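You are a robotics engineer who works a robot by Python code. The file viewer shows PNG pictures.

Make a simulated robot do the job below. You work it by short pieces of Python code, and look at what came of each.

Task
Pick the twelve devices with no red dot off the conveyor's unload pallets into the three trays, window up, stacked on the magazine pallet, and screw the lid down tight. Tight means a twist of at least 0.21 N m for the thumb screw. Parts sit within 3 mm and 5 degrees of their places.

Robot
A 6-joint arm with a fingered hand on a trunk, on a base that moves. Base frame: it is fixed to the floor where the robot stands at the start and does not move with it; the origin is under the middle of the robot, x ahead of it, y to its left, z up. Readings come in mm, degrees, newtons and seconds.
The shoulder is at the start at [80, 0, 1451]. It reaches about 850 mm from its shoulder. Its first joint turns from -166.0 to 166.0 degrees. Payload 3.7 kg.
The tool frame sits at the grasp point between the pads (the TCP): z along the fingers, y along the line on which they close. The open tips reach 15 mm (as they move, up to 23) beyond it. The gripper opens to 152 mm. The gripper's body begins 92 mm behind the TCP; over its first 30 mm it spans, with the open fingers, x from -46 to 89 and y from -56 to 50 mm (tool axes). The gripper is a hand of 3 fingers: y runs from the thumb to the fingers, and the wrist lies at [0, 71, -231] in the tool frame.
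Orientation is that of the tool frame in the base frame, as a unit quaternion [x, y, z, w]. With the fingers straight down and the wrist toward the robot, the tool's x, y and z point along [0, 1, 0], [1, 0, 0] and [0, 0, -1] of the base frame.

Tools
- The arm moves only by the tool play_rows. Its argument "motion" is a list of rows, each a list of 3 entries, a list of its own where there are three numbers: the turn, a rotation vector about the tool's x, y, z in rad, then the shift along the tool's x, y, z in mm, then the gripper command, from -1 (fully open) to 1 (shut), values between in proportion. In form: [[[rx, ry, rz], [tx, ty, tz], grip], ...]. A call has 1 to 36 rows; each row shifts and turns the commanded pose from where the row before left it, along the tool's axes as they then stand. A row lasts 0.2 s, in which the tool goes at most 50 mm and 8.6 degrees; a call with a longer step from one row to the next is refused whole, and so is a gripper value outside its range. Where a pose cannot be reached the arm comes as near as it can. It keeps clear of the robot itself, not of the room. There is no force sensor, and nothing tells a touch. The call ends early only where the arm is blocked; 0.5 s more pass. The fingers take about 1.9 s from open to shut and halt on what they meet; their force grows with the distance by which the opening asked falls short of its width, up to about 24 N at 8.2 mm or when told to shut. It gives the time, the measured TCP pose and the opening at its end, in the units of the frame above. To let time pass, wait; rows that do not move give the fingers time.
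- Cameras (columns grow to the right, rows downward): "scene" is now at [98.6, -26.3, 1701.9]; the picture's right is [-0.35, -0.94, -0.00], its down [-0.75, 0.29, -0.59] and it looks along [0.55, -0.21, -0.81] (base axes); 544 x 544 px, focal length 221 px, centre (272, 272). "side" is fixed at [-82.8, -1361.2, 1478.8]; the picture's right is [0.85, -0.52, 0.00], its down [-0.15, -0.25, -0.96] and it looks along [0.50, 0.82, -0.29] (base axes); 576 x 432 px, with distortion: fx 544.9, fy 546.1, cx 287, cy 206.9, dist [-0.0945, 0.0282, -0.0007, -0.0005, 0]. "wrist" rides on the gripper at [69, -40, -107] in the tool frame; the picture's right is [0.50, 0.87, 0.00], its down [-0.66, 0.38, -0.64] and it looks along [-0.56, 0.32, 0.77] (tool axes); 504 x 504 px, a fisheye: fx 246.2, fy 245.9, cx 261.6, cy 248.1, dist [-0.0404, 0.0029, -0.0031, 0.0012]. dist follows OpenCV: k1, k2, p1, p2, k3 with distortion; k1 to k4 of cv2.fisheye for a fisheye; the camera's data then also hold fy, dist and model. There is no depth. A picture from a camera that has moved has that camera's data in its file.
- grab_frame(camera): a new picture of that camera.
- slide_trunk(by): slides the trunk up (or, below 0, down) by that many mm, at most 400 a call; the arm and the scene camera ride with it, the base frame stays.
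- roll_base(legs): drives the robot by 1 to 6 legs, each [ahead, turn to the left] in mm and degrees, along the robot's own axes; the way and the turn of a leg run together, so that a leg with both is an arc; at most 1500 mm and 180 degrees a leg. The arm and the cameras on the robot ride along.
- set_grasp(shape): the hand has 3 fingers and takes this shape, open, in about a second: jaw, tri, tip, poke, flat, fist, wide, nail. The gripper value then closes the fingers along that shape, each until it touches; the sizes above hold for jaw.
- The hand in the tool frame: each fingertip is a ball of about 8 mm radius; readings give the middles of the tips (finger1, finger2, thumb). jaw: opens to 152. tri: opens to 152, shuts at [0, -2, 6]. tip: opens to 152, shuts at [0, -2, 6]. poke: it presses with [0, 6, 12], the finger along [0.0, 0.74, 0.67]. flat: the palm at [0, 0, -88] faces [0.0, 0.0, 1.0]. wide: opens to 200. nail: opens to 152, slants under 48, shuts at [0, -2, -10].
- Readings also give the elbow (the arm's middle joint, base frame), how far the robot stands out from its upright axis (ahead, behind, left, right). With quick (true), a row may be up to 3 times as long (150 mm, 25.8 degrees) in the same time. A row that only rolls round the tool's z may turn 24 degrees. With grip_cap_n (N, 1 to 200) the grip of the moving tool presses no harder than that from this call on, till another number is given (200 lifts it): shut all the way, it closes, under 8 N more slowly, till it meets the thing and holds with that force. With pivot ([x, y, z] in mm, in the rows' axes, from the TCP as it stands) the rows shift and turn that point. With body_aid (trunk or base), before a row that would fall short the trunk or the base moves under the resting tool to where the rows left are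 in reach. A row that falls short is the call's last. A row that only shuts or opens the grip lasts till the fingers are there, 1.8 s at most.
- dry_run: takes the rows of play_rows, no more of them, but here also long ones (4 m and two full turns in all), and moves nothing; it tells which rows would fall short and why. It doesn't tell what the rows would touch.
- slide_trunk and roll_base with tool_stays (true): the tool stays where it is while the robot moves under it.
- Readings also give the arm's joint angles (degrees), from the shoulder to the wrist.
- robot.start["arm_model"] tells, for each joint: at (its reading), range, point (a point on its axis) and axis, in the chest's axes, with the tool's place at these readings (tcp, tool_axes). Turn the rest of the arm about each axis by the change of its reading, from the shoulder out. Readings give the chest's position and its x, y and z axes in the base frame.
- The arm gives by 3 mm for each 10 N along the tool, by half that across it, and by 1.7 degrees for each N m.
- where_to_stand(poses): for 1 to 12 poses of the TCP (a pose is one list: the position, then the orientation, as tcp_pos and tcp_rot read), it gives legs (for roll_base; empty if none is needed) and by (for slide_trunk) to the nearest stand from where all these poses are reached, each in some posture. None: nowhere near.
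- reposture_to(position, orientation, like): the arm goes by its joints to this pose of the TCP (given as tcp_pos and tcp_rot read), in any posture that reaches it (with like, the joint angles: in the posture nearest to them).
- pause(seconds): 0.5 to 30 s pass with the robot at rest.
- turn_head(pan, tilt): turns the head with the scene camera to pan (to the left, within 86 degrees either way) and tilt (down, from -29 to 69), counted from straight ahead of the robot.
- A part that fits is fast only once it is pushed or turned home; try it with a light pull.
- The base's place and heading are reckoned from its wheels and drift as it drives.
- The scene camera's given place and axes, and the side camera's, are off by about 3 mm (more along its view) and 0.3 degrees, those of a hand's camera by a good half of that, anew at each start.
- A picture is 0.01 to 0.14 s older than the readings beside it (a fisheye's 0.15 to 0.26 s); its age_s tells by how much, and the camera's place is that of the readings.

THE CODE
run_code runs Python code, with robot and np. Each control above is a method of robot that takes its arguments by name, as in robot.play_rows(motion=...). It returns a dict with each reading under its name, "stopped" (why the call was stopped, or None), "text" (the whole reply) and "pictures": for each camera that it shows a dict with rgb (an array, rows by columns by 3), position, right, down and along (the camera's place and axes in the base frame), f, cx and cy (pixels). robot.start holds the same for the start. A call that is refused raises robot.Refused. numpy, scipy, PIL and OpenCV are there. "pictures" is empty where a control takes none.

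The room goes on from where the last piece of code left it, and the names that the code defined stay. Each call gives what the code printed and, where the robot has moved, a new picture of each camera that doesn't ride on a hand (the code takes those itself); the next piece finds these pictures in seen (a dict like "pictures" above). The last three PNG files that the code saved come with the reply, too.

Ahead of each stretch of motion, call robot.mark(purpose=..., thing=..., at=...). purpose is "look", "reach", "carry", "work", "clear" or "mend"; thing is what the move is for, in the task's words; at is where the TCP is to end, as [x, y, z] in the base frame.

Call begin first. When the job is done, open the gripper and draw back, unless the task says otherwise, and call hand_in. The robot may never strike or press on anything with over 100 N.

Request:
begin()

```text
The code runs in /workdir/runs/start0.
time_s: 0.0
tcp_pos: [119.3, -565.4, 1172.5]
tcp_rot: [0.707, 0.708, 0.0, 0.0]
finger_gap: 151.9
shape: jaw
fingertips: [[72.9, 41.9, 6.3], [-72.6, 41.2, 6.4], [-0.8, -84.0, 5.5]]
joint angles: [78.9, 63.7, 0.0, 49.8, -44.0, -114.8, -97.7]
elbow: [142.5, -315.2, 1330.5]
trunk travel left (down, up): [-811.0, 29.0]
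robot x, y, heading: [1.8, -3.2, 0.1]
stands out: [268.0, 268.0, 304.0, 650.0]
chest position: [-0.7, -0.6, 1450.9]
chest axes: [[1.0, 0.0, 0.0], [0.0, 1.0, 0.0002], [0.0, -0.0002, 1.0]]
head pan, tilt: [-20.7, 53.8]
at 0 s; pictures: scene, side
```

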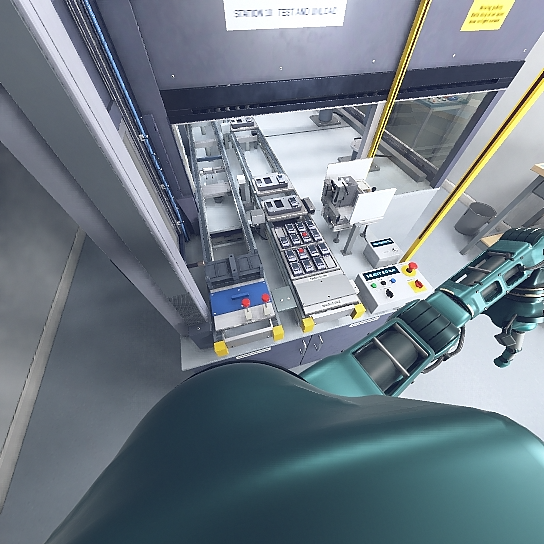

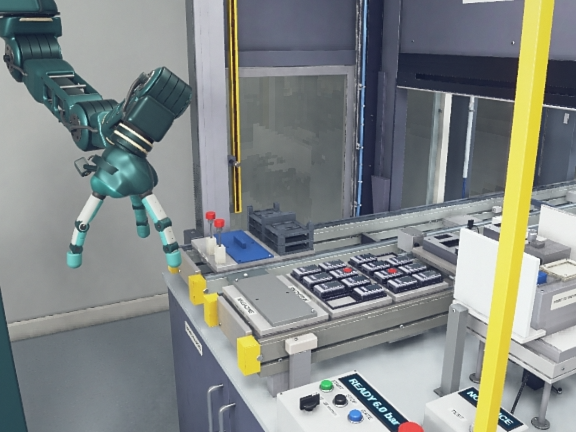

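```python
from PIL import Image
import json
print(robot.start.keys())
print(robot.start['text'])
print(robot.start['arm_model'])
P=robot.start['pictures']
for k,v in P.items():
    print(k,{a:b for a,b in v.items() if a!='rgb'})
def crop(p,box,s,name):
    im=Image.fromarray(p['rgb']).crop(box); im=im.resize((im.width*s,im.height*s),Image.BICUBIC); im.save(name)
crop(P['scene'],(180,170,400,370),5,'a.png')
crop(P['side'],(170,180,480,400),4,'b.png')
w=robot.grab_frame(camera='wrist')
print(w.keys()); print({a:b for a,b in w['pictures']['wrist'].items() if a!='rgb'})
Image.fromarray(w['pictures']['wrist']['rgb']).save('c.png')
```

```text
dict_keys(['stopped', 'text', 'time_s', 'tcp_pos', 'tcp_rot', 'finger_gap', 'shape', 'fingertips', 'joint angles', 'elbow', 'trunk travel left (down, up)', 'robot x, y, heading', 'stands out', 'chest position', 'chest axes', 'head pan, tilt', 'pictures', 'arm_model'])
time_s: 0.0
tcp_pos: [119.3, -565.4, 1172.5]
tcp_rot: [0.707, 0.708, 0.0, 0.0]
finger_gap: 151.9
shape: jaw
fingertips: [[72.9, 41.9, 6.3], [-72.6, 41.2, 6.4], [-0.8, -84.0, 5.5]]
joint angles: [78.9, 63.7, 0.0, 49.8, -44.0, -114.8, -97.7]
elbow: [142.5, -315.2, 1330.5]
trunk travel left (down, up): [-811.0, 29.0]
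robot x, y, heading: [1.8, -3.2, 0.1]
stands out: [268.0, 268.0, 304.0, 650.0]
chest position: [-0.7, -0.6, 1450.9]
chest axes: [[1.0, 0.0, 0.0], [0.0, 1.0, 0.0002], [0.0, -0.0002, 1.0]]
head pan, tilt: [-20.7, 53.8]
{'at': [78.91, 63.7, 0.0, 49.82, -43.97, -114.78, -97.65], 'range': [[-164.0, 164.0], [-66.0, 124.0], [0.0, 0.0], [2.0, 147.0], [-164.0, 164.0], [-115.0, 55.0], [-172.0, 172.0]], 'point': [[80.0, 0.3, 98.3], [80.0, 0.3, 0.1], [97.7, -89.8, -45.3], [141.9, -315.2, -119.7], [159.3, -404.3, -118.4], [190.7, -564.4, -47.4], [145.7, -564.4, -101.0]], 'axis': [[0.0, -0.0002, -1.0], [-0.9813, -0.1923, 0.0001], [0.0, 0.0, 0.0], [-0.9813, -0.1923, 0.0001], [0.1764, -0.8998, 0.3991], [-0.7596, 0.1335, 0.6366], [-0.6423, -0.0001, -0.7664]], 'slides': [False, False, False, False, False, False, False], 'tcp': [120.1, -564.5, -278.0], 'tool_axes': [[0.0002, 1.0, -0.0003], [1.0, -0.0002, 0.0006], [0.0006, -0.0003, -1.0]]}
scene {'position': array([  98.6,  -26.3, 1701.9]), 'right': array([-3.542e-01, -9.352e-01, -2.000e-04]), 'down': array([-0.7543,  0.2859, -0.591 ]), 'along': array([ 0.5527, -0.2092, -0.8067]), 'f': 220.6, 'cx': 272.0, 'cy': 272.0, 'age_s': 0.051}
wrist {'position': array([  79.8, -496.7, 1280. ]), 'right': array([0.8671, 0.4981, 0.001 ]), 'down': array([ 0.3806, -0.6639,  0.6437]), 'along': array([ 0.3213, -0.5578, -0.7653]), 'f': 246.2, 'cx': 261.6, 'cy': 248.1, 'fy': 245.9, 'dist': array([-0.0404,  0.0029, -0.0031,  0.0012]), 'model': 'fisheye', 'age_s': 0.193}
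side {'position': array([  -82.8, -1361.2,  1478.8]), 'right': array([ 0.8538, -0.5206,  0.    ]), 'down': array([-0.1532, -0.2512, -0.9557]), 'along': array([ 0.4976,  0.816 , -0.2942]), 'f': 544.9, 'cx': 287.0, 'cy': 206.9, 'fy': 546.1, 'dist': array([-0.0945,  0.0282, -0.0007, -0.0005,  0.    ]), 'model': 'radial', 'age_s': 0.094}
dict_keys(['stopped', 'text', 'taken', 'pictures'])
{'position': array([  79.8, -496.7, 1280. ]), 'right': array([0.8671, 0.4981, 0.001 ]), 'down': array([ 0.3806, -0.6639,  0.6437]), 'along': array([ 0.3213, -0.5578, -0.7653]), 'f': 246.2, 'cx': 261.6, 'cy': 248.1, 'fy': 245.9, 'dist': array([-0.0404,  0.0029, -0.0031,  0.0012]), 'model': 'fisheye', 'age_s': 0.193}
at 0 s; pictures: a.png, b.png, c.png
```

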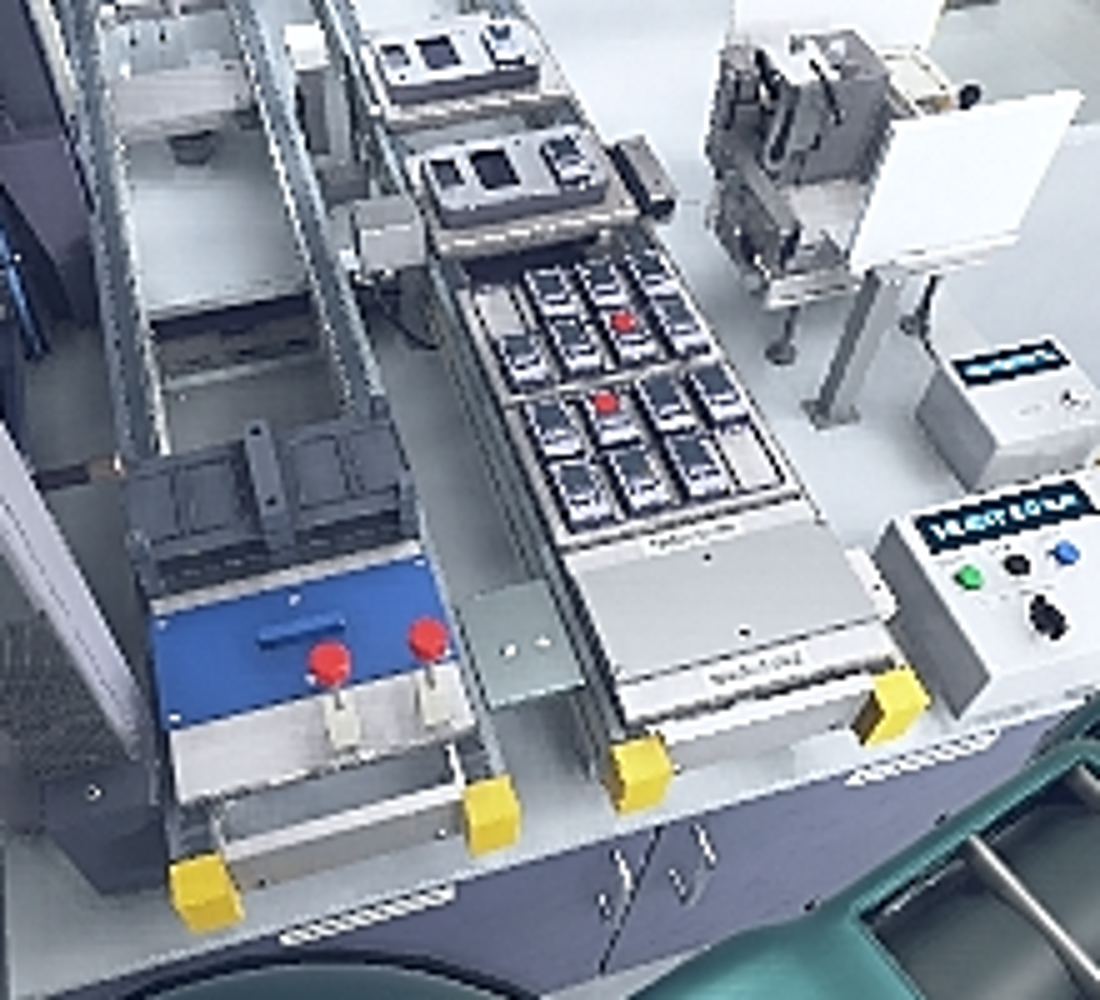

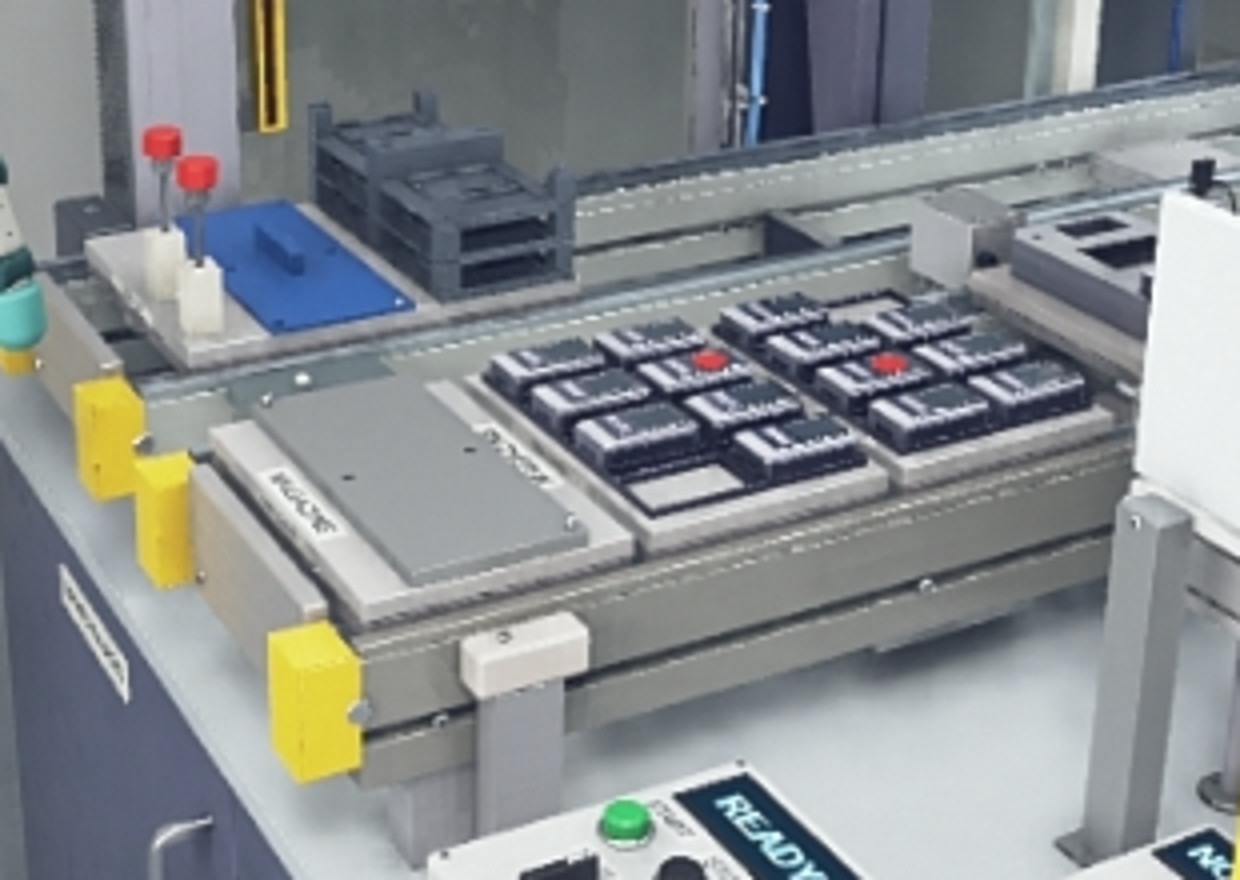

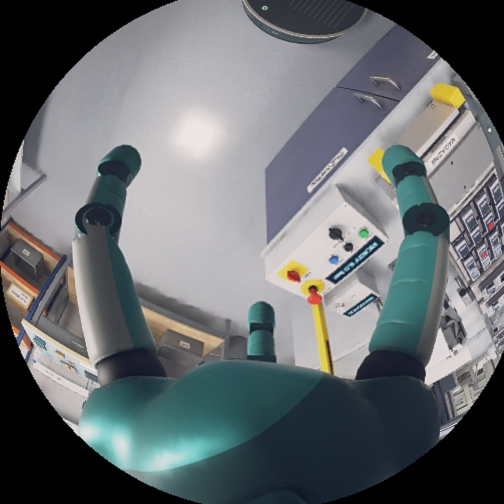

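```python
import cv2
from scipy.spatial.transform import Rotation as Rot
from scipy.optimize import least_squares
np.set_printoptions(precision=2,suppress=True,linewidth=160)
def camR(p): 
    M=np.array([p['right'],p['down'],p['along']],float); U,_,V=np.linalg.svd(M); return U@V
def KD(p): return np.array([[p['f'],0,p['cx']],[0,p.get('fy',p['f']),p['cy']],[0,0,1.]])
def ray(p,uv):
    uv=np.array(uv,float).reshape(-1,1,2); K=KD(p)
    if p.get('model')=='fisheye':
        x=(uv[:,0,0]-K[0,2])/K[0,0]; y=(uv[:,0,1]-K[1,2])/K[1,1]; td=np.hypot(x,y)+1e-12; t=td.copy(); k=p['dist']
        for _ in range(20): t=td/(1+k[0]*t**2+k[1]*t**4+k[2]*t**6+k[3]*t**8)
        d=np.c_[np.sin(t)*x/td,np.sin(t)*y/td,np.cos(t)]
    else:
        n=cv2.undistortPoints(uv,K,np.array(p.get('dist',np.zeros(5)),float))[:,0]; d=np.c_[n,np.ones(len(n))]
    d=d@camR(p); return d/np.linalg.norm(d,axis=1,keepdims=True)
def proj(p,X):
    X=np.array(X,float).reshape(-1,3); c=(X-p['position'])@camR(p).T; K=KD(p)
    if p.get('model')=='fisheye':
        r=np.hypot(c[:,0],c[:,1])+1e-12; t=np.arctan2(r,c[:,2]); k=p['dist']; td=t*(1+k[0]*t**2+k[1]*t**4+k[2]*t**6+k[3]*t**8)
        return np.c_[K[0,0]*td*c[:,0]/r+K[0,2],K[1,1]*td*c[:,1]/r+K[1,2]]
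    x=c[:,0]/c[:,2];y=c[:,1]/c[:,2]; k=p.get('dist',np.zeros(5)); r2=x*x+y*y; g=1+k[0]*r2+k[1]*r2**2+k[4]*r2**3
    return np.c_[K[0,0]*(x*g+2*k[2]*x*y+k[3]*(r2+2*x*x))+K[0,2],K[1,1]*(y*g+k[2]*(r2+2*y*y)+2*k[3]*x*y)+K[1,2]]
def onz(p,uv,z):
    d=ray(p,uv); return p['position']+d*((z-p['position'][2])/d[:,2:3])
def tri(obs):
    A=np.zeros((3,3));b=np.zeros(3)
    for p,uv in obs:
        d=ray(p,uv)[0];M=np.eye(3)-np.outer(d,d);A+=M;b+=M@p['position']
    X=np.linalg.solve(A,b); return X,[np.round(proj(p,X)[0]-np.array(uv),1) for p,uv in obs]
S0=P['scene'];D0=P['side']
sa=lambda x,y:(180+x/5-.5,170+y/5-.5)
sb=lambda x,y:(170+x/4-.5,180+y/4-.5)
for n,a,b in [('screwL',(329,661),(162,132)),('screwR',(429,636),(197,163)),('red1',(606,402),(710,358)),('red2',(623,321),(889,362)),('holeN',(744,632),(348,477)),('holeF',(707,557),(470,450)),('lidpinFR',(420,563),(398,301)),('green',(968,575),(625,815)),('magNR',(878,620),(412,577)),('magNL',(617,682),(248,403)),('lidNR',(455,655),(272,333)),('lidFL',(152,618),(287,200))]:
    print(n,*tri([(S0,sa(*a)),(D0,sb(*b))]))
crop(D0,(190,195,330,285),9,'a.png')
crop(D0,(215,245,455,345),6,'b.png')
crop(S0,(195,240,295,350),10,'c.png')
```

```text
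screwL [ 466.23  -68.85 1036.99] [array([0.1, 0.8]), array([ 0.8, -0.6])]
screwR [ 460.28 -138.85 1036.49] [array([0.1, 0.9]), array([ 1. , -0.7])]
red1 [ 685.05 -389.22  943.67] [array([0. , 0.7]), array([ 1. , -0.9])]
red2 [ 776.   -450.15  942.68] [array([0. , 0.7]), array([ 0.9, -1. ])]
holeN [ 431.48 -393.72  931.23] [array([0.2, 0.9]), array([ 1.4, -0.9])]
holeF [ 506.38 -400.31  931.56] [array([0.1, 0.8]), array([ 1.2, -0.9])]
lidpinFR [ 588.17 -173.83  927.25] [array([0.1, 0.9]), array([ 1.2, -0.9])]
green [ 442.9  -647.51  858.95] [array([0.2, 0.9]), array([ 1.8, -1.3])]
magNR [ 406.91 -503.85  927.15] [array([0.1, 0.4]), array([ 0.6, -0.4])]
magNL [ 426.17 -278.96  932.25] [array([0.2, 1.1]), array([ 1.5, -0.9])]
lidNR [ 496.32 -171.09  923.63] [array([0.2, 1.3]), array([ 1.6, -1.1])]
lidFL [615.87  47.29 926.73] [array([0.1, 0.8]), array([ 0.9, -0.6])]
at 0 s; pictures: a.png, b.png, c.png
```

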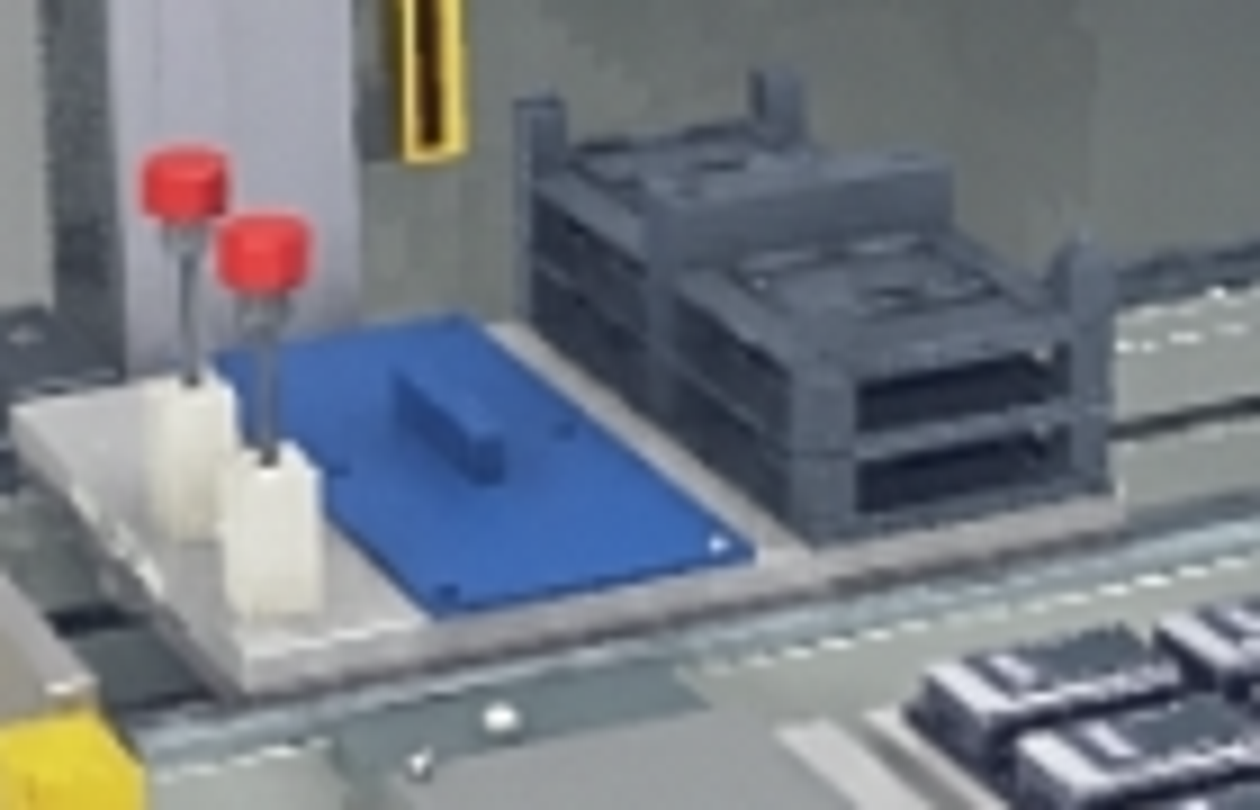

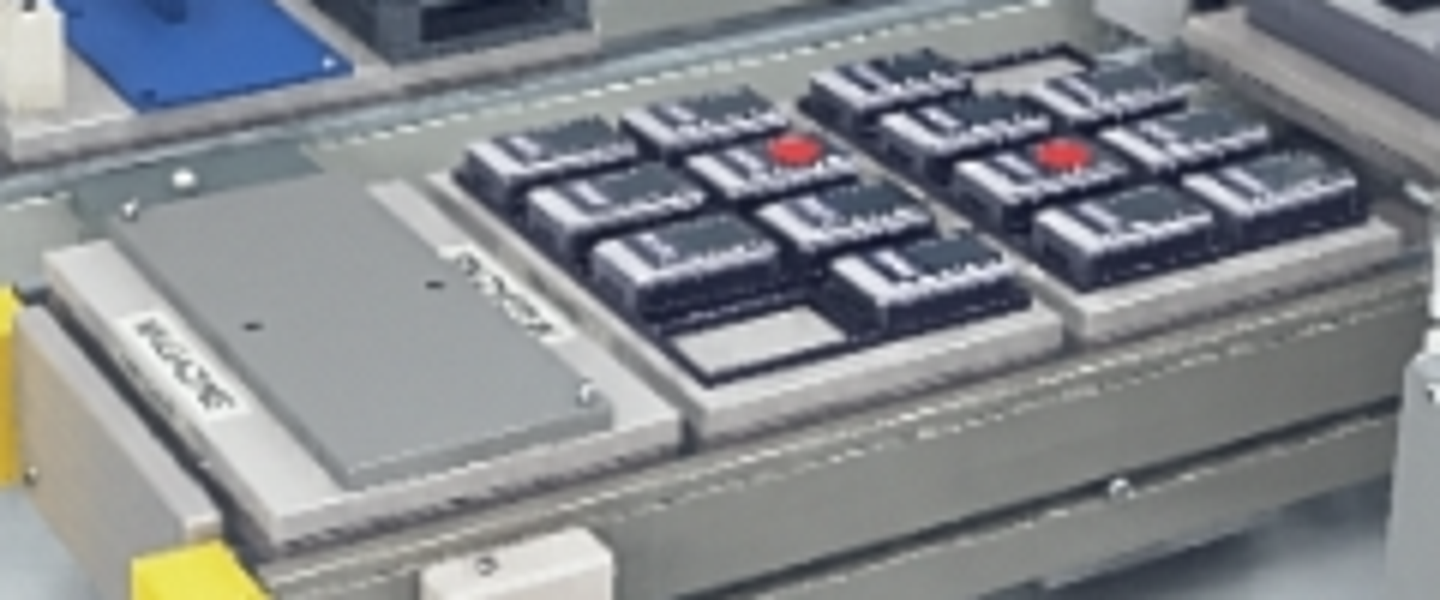

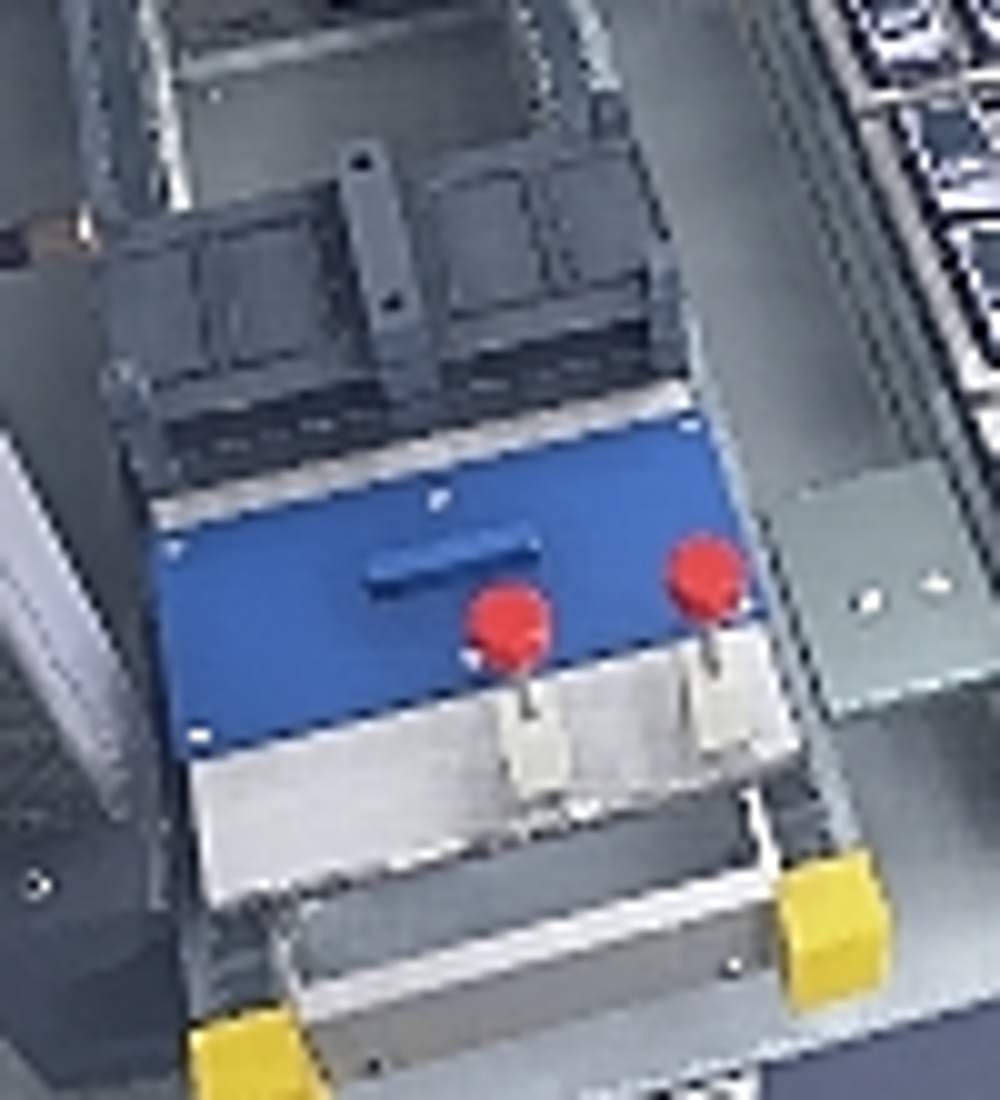

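```python
crop(S0,(130,0,544,400),3,'a.png')
crop(D0,(0,0,576,432),2,'b.png')
def rect(p,z,xr,yr,s=2,yaw=0,org=(0,0)):
    # top view: up=+x, left=+y
    xs=np.arange(xr[1],xr[0],-1/s); ys=np.arange(yr[1],yr[0],-1/s)
    Y,X=np.meshgrid(ys,xs); c,sn=np.cos(np.radians(yaw)),np.sin(np.radians(yaw))
    W=np.c_[org[0]+c*X.ravel()-sn*Y.ravel(),org[1]+sn*X.ravel()+c*Y.ravel(),np.full(X.size,z)]
    uv=proj(p,W).astype(np.float32)
    return cv2.remap(p['rgb'],uv[:,0].reshape(X.shape),uv[:,1].reshape(X.shape),cv2.INTER_CUBIC)
def grid(im,xr,yr,s,step=50,col=(255,255,0)):
    im=im.copy()
    for x in np.arange(np.ceil(xr[0]/step)*step,xr[1],step):
        r=int(round((xr[1]-x)*s)); cv2.line(im,(0,r),(12,r),col,1); cv2.putText(im,str(int(x)),(14,r+4),0,.4,col,1)
        for y in np.arange(np.ceil(yr[0]/step)*step,yr[1],step):
            c=int(round((yr[1]-y)*s)); cv2.drawMarker(im,(c,r),col,cv2.MARKER_CROSS,5,1)
    for y in np.arange(np.ceil(yr[0]/step)*step,yr[1],step):
        c=int(round((yr[1]-y)*s)); cv2.line(im,(c,0),(c,12),col,1); cv2.putText(im,str(int(y)),(c-14,24),0,.4,col,1)
    return im
xr=(300,950);yr=(-620,150)
Image.fromarray(grid(rect(S0,938,xr,yr,1.6),xr,yr,1.6)).save('c.png')
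```

```text
at 0 s; pictures: a.png, b.png, c.png
```

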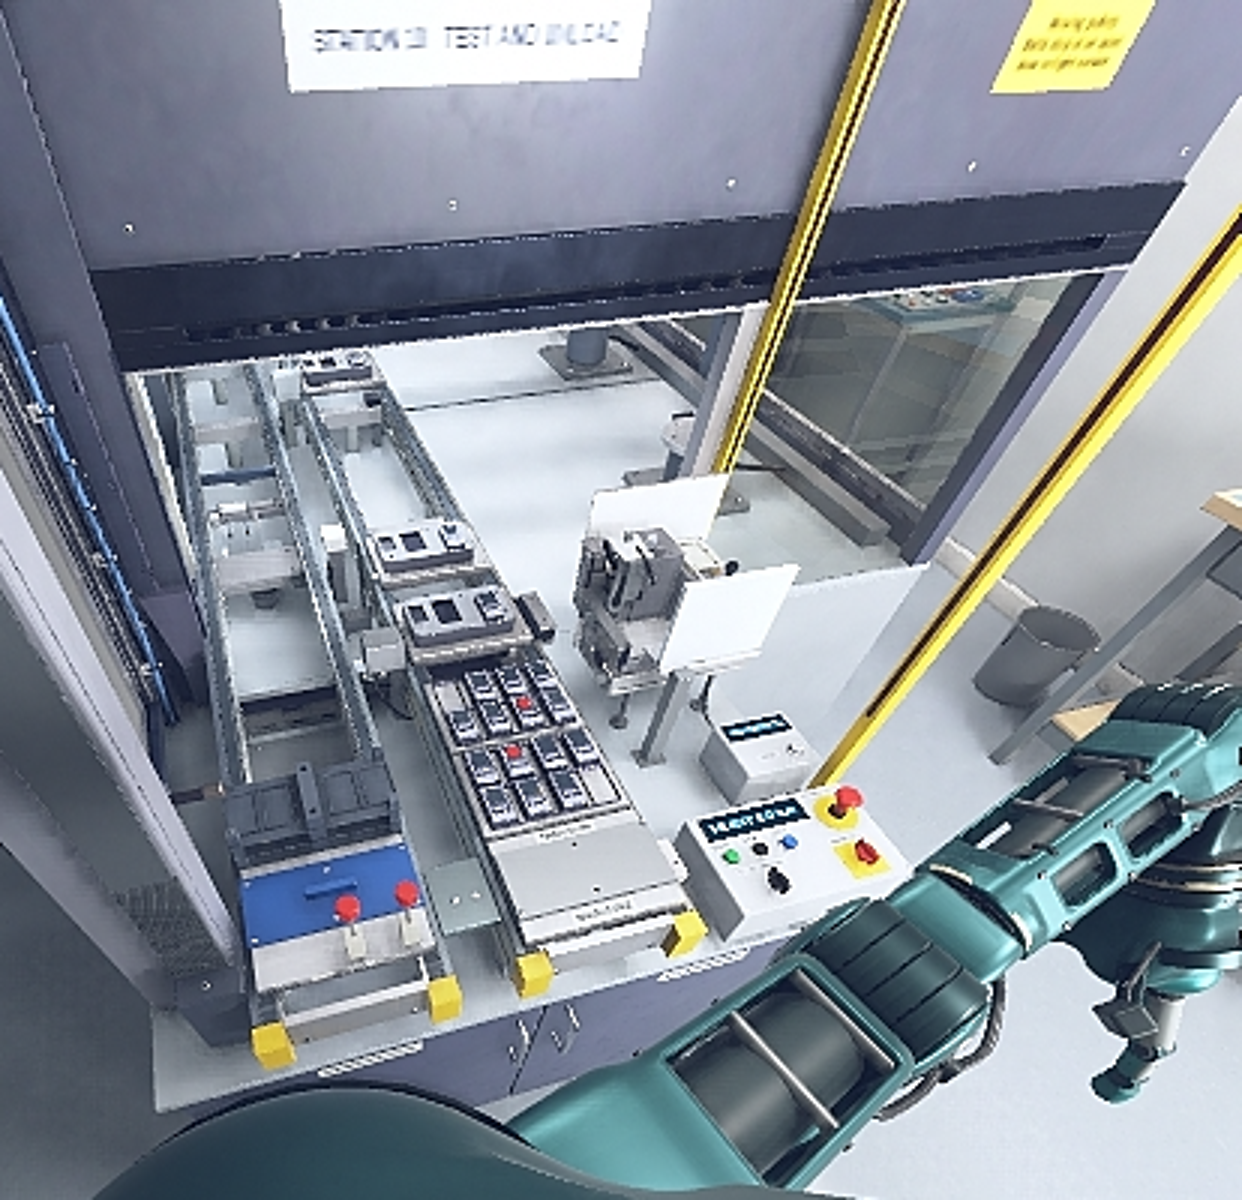

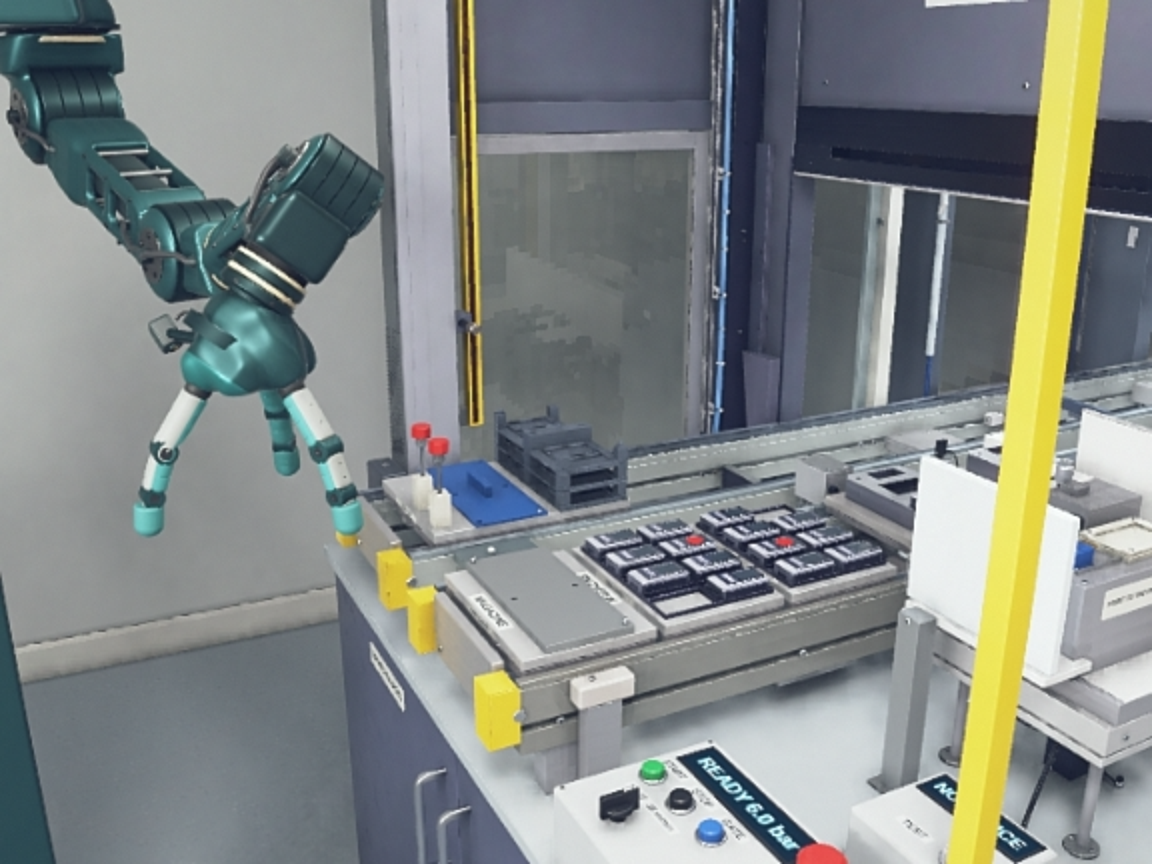

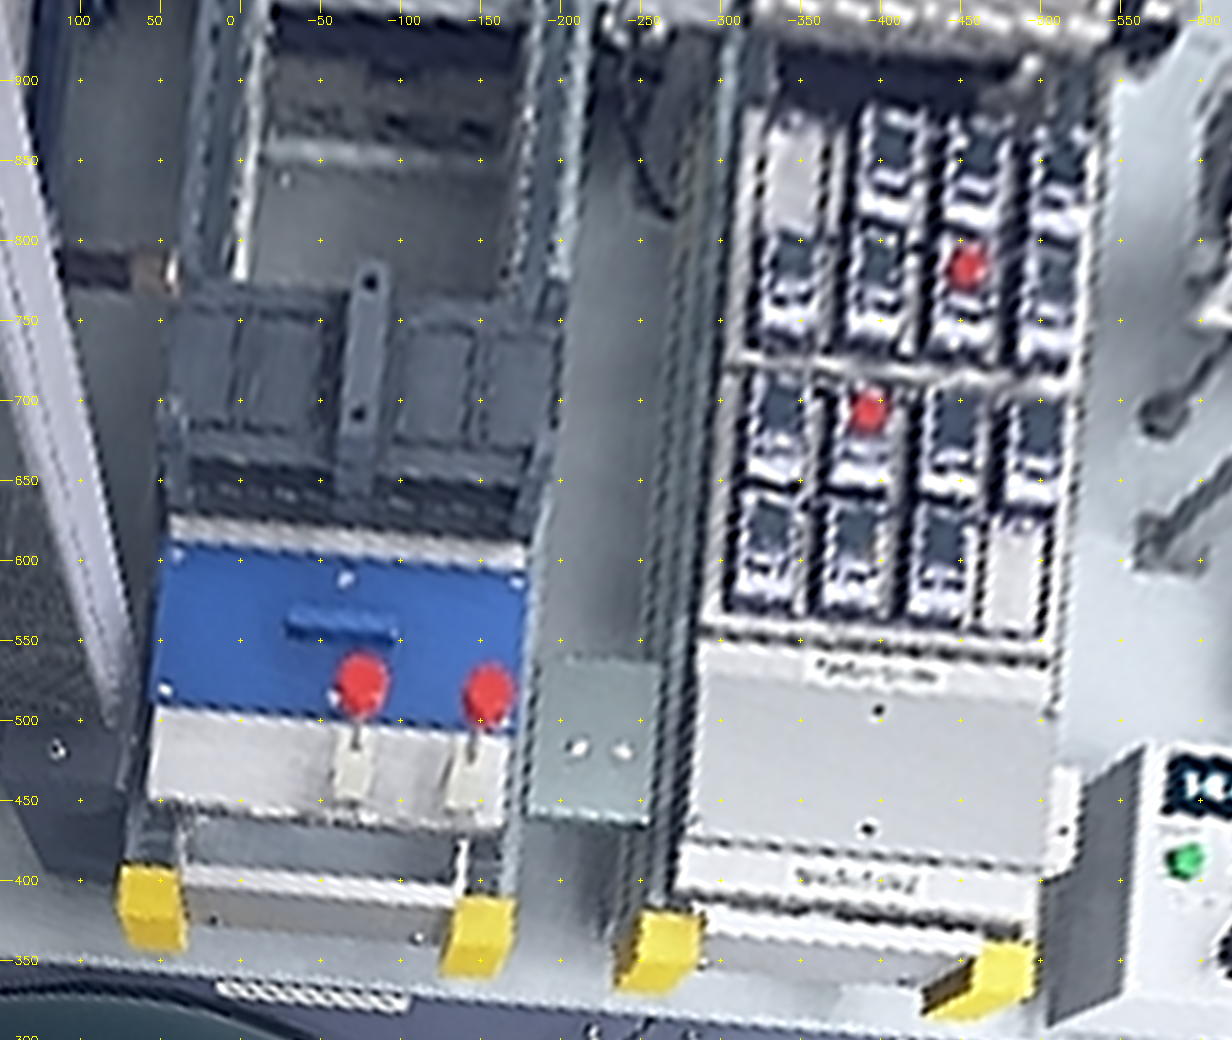

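```python
s3=lambda x,y:(130+x/3-.5,y/3-.5); s2=lambda x,y:(x/2-.5,y/2-.5)
for n,a,b in [('doorBL',(122,374),(794,174)),('doorblackTL',(90,271),(800,107)),('screwdoor',(129,228),(826,85)),('whiteplateNearTopL',(686,585),(921,456)),('whiteplateNearTopR',(799,565),(1078,516)),('tableNL',(158,1110),(326,545)),('yellowbot',(0,0),(0,0))][:-1]:
    print(n,*tri([(S0,s3(*a)),(D0,s2(*b))]))
AM=robot.start['arm_model']
q0=np.radians(AM['at']); PT=np.array(AM['point']); AX=np.array(AM['axis']); RG=np.radians(AM['range'])
T0=np.eye(4); T0[:3,:3]=Rot.from_matrix(np.array(AM['tool_axes']).T).as_matrix(); T0[:3,3]=AM['tcp']
JI=[0,1,3,4,5,6]
def fk(q,full=False):
    T=np.eye(4); pts=[]
    for i in JI:
        pts.append(T[:3,:3]@PT[i]+T[:3,3])
        R=Rot.from_rotvec(AX[i]/np.linalg.norm(AX[i])*(q[i]-q0[i])).as_matrix()
        A=np.eye(4);A[:3,:3]=R;A[:3,3]=PT[i]-R@PT[i]; T=T@A
    T=T@T0
    return (T,np.array(pts)) if full else T
def ik(p,R,chest,hd=0,seed=None):
    Rc=Rot.from_euler('z',hd,degrees=True).as_matrix(); pc=Rc.T@(np.array(p)-chest); Rt=Rc.T@R
    seed=q0 if seed is None else seed
    def f(x):
        q=np.zeros(7);q[JI]=x;T=fk(q); return np.r_[T[:3,3]-pc,200*Rot.from_matrix(Rt.T@T[:3,:3]).as_rotvec()]
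    lo,hi=RG[JI,0],RG[JI,1]
    r=least_squares(f,np.clip(seed[JI],lo+1e-3,hi-1e-3),bounds=(lo,hi),max_nfev=60)
    q=np.zeros(7);q[JI]=r.x; return q,np.linalg.norm(r.fun)
def Rdown(yaw):
    # yaw = heading of the tool's y axis (thumb -> fingers) in the base frame
    c,s=np.cos(np.radians(yaw)),np.sin(np.radians(yaw)); y=np.array([c,s,0]);z=np.array([0,0,-1.]); return np.c_[np.cross(y,z),y,z]
print(Rdown(0))
print(np.linalg.norm(np.diff(PT[[1,3,5]],axis=0),axis=1))
print(fk(np.zeros(7),True))
```

```text
doorBL [1172.4     1.69 1336.92] [array([0.2, 1.2]), array([ 0.5, -1.1])]
doorblackTL [1176.14   -0.35 1444.53] [array([0.3, 1.5]), array([ 0.5, -1.3])]
screwdoor [1175.21  -58.24 1479.75] [array([0.2, 1.6]), array([ 0.4, -1.3])]
whiteplateNearTopL [ 746.48 -671.27 1125.04] [array([-0.1,  1. ]), array([ 1.3, -1.7])]
whiteplateNearTopR [ 731.86 -859.08 1126.35] [array([-0.1,  0.3]), array([ 0.5, -0.7])]
tableNL [418.45 237.48 757.24] [array([0. , 0.5]), array([ 0.5, -0.2])]
[[-0.  1.  0.]
 [ 1.  0.  0.]
 [ 0.  0. -1.]]
[343.11 264.03]
(array([[   0.  ,    0.77,    0.64,  173.93],
       [   1.  ,    0.  ,   -0.  ,   -0.01],
       [  -0.  ,    0.64,   -0.77, -825.  ],
       [   0.  ,    0.  ,    0.  ,    1.  ]]), array([[  80.  ,    0.3 ,   98.3 ],
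       [  79.98,    0.28,    0.1 ],
       [ 114.97,    0.28, -341.22],
       [  79.92,    0.2 , -424.97],
       [  79.89,    0.17, -602.9 ],
       [  79.88,    0.09, -672.89]]))
at 0 s; pictures: none, as the robot has not moved
```

```python
W0=w['pictures']['wrist']
def pose(r): return np.array(r['tcp_pos'],float),Rot.from_quat(r['tcp_rot']).as_matrix()
p,R=pose(robot.start)
tips=np.array(robot.start['fingertips'])@R.T+p
def view(pic,center,half,s,pts=None,circ=None):
    c=np.array(center,float); box=(int(c[0]-half),int(c[1]-half),int(c[0]+half),int(c[1]+half))
    im=np.array(Image.fromarray(pic['rgb']).crop(box).resize((2*half*s,2*half*s),Image.BICUBIC))
    if pts is not None:
        for u in proj(pic,pts):
            cv2.circle(im,(int((u[0]+.5-box[0])*s),int((u[1]+.5-box[1])*s)),1,(255,0,0),-1)
    return im
def ball(pic,c,r,n=40):
    d=c-pic['position'];d/=np.linalg.norm(d);a=np.cross(d,[0,0,1]);a/=np.linalg.norm(a);b=np.cross(d,a);t=np.linspace(0,2*np.pi,n)
    return c+r*(np.outer(np.cos(t),a)+np.outer(np.sin(t),b))
ims=[np.hstack([view(pc,proj(pc,t)[0],h,s,np.vstack([t,ball(pc,t,8)])) for t in tips]) for pc,h,s in [(W0,50,4),(D0,25,8)]]
Image.fromarray(np.vstack(ims)).save('a.png')
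crop(D0,(0,0,220,290),4,'b.png')
crop(W0,(230,0,504,300),4,'c.png')
```

```text
at 0 s; pictures: a.png, b.png, c.png
```

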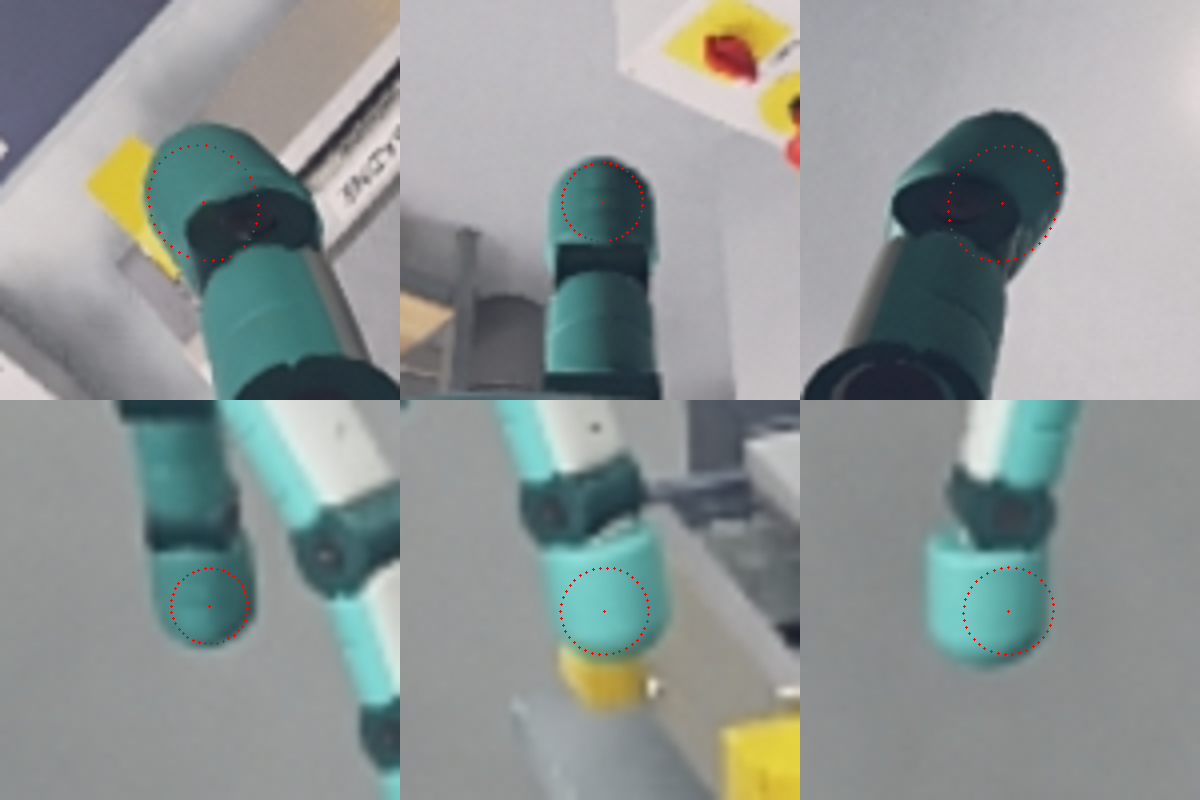

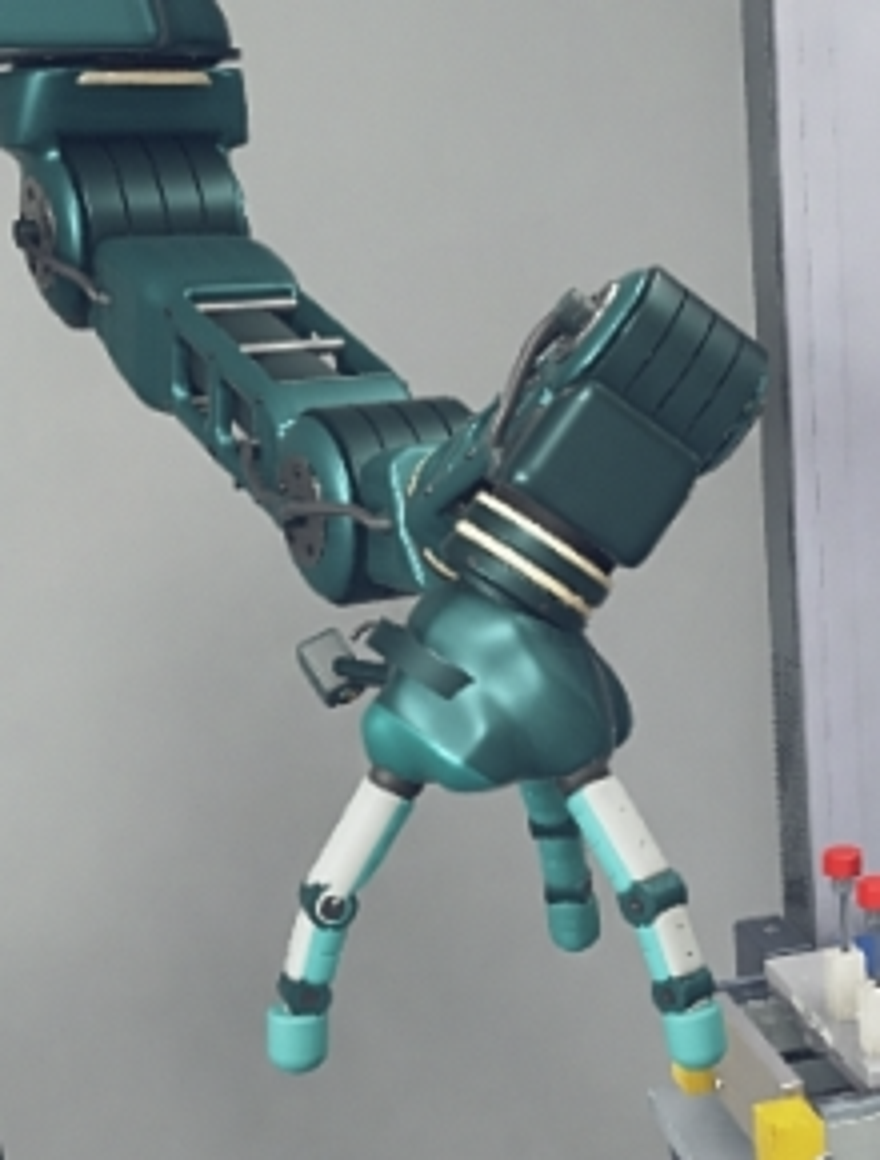

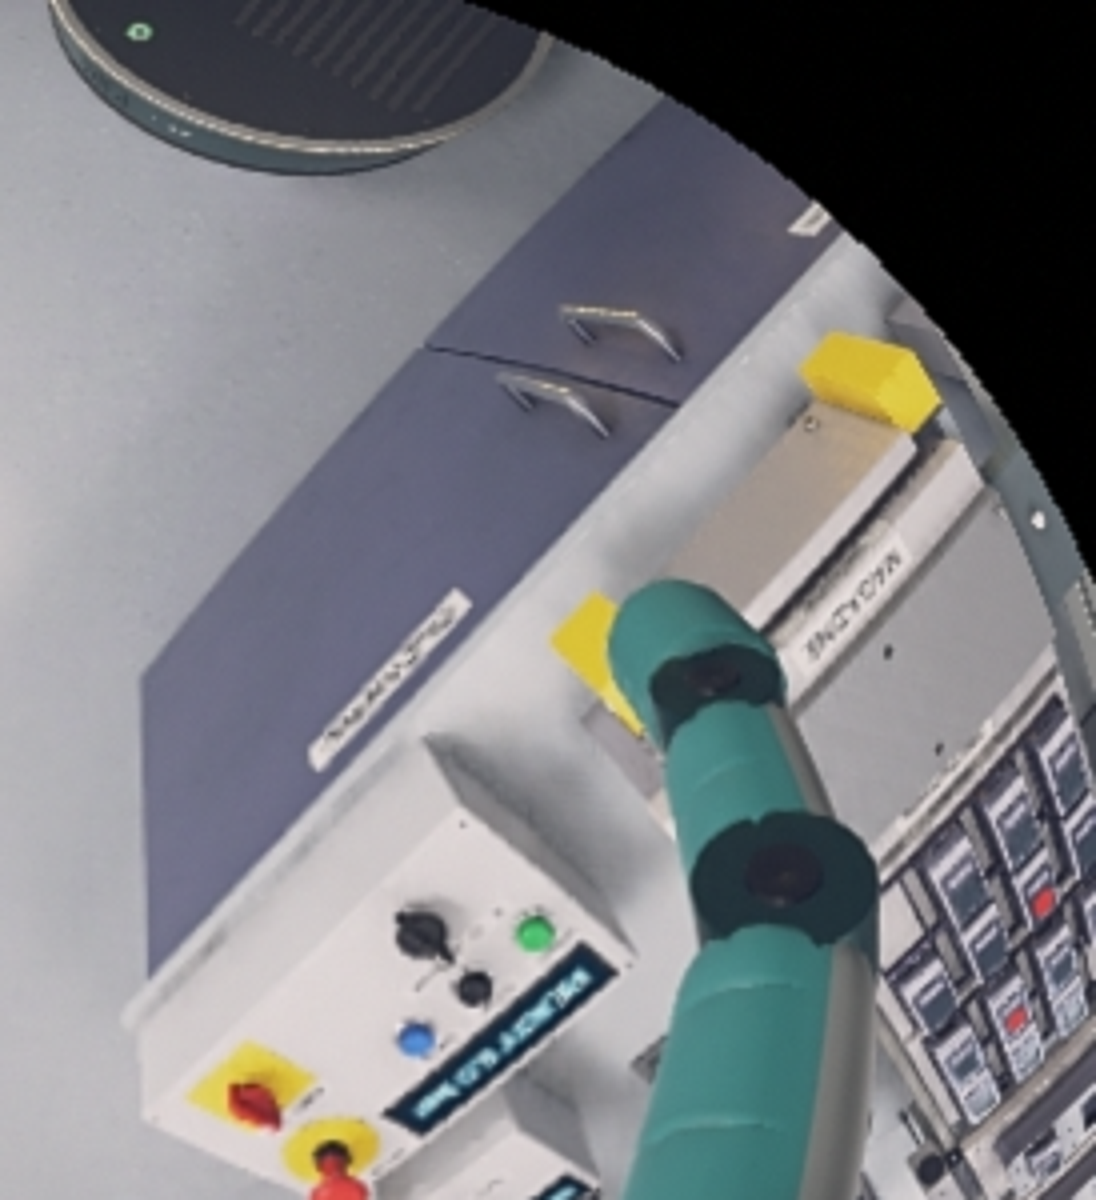

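```python
sc=lambda x,y:(230+x/4-.5,y/4-.5)
print('cab floor',onz(W0,[sc(428,345),sc(143,678),sc(660,100)],0))
print('table edge',onz(W0,[sc(128,1022),sc(677,407),sc(840,237)],757))
print('scene table edge',onz(S0,[s3(158,1110),s3(545,1005),s3(780,940)],757))
print('scene cab floor',onz(S0,[s3(512,1092)],0))
print(tri([(W0,sc(535,932)),(D0,sb(625,815))]),tri([(W0,sc(535,932)),(S0,sa(968,575))]))
print('handle top',tri([(W0,sc(575,393)),(D0,s2(441,815))]))
print('post base',tri([(W0,(314,299)),(S0,s3(849,797))]))
# yellow post: intersect bearing lines
def bearing(p,uv): d=ray(p,uv)[0]; return p['position'][:2],d[:2]/np.linalg.norm(d[:2])
def inter(a,b):
    t=np.linalg.solve(np.c_[a[1],-b[1]],b[0]-a[0]); return a[0]+t[0]*a[1]
print('post',inter(bearing(S0,s3(1050,460)),bearing(D0,s2(1030,420))))
print('left column right-front edge',inter(bearing(S0,s3(225,940)),bearing(D0,s2(458,400))),inter(bearing(S0,s3(175,950)),bearing(D0,s2(403,400))))
print('left yellow strip',bearing(D0,s2(475,400)))
def P7(p,R): return list(map(float,p))+list(Rot.from_matrix(R).as_quat())
for yaw in (175,85,-95):
    print(yaw,robot.where_to_stand(poses=[P7([843,-515,945],Rdown(yaw)),P7([469,-397,945],Rdown(yaw)),P7([690,-75,1000],Rdown(yaw))])['text'])
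```

```text
cab floor [[ 411.18 -312.03    0.  ]
 [ 350.28 -924.56    0.  ]
 [ 456.67  257.93    0.  ]]
table edge [[ 311.92 -900.3   757.  ]
 [ 351.78 -349.49  757.  ]
 [ 372.7  -159.21  757.  ]]
scene table edge [[ 420.33  237.38  757.  ]
 [ 366.42 -311.69  757.  ]
 [ 330.05 -701.18  757.  ]]
scene cab floor [[ 413.49 -366.12    0.  ]]
(array([ 435.97, -649.57,  858.33]), [array([0.5, 0.5]), array([-0.6,  0.7])]) (array([ 451.19, -658.03,  842.46]), [array([0.3, 1.6]), array([-0.3,  0.8])])
handle top (array([ 337.81, -368.81,  660.04]), [array([0.2, 0.1]), array([-0.2,  0.1])])
post base (array([ 467.62, -882.7 ,  870.91]), [array([-0.1,  0.3]), array([-0.1,  0.1])])
post [ 551.01 -923.34]
left column right-front edge [597.1   97.85] [522.34 135.38]
left yellow strip (array([  -82.8, -1361.2]), array([0.44, 0.9 ]))
175 legs: None
by: None
85 legs: None
by: None
-95 legs: None
by: None
at 0 s; pictures: scene, side
```

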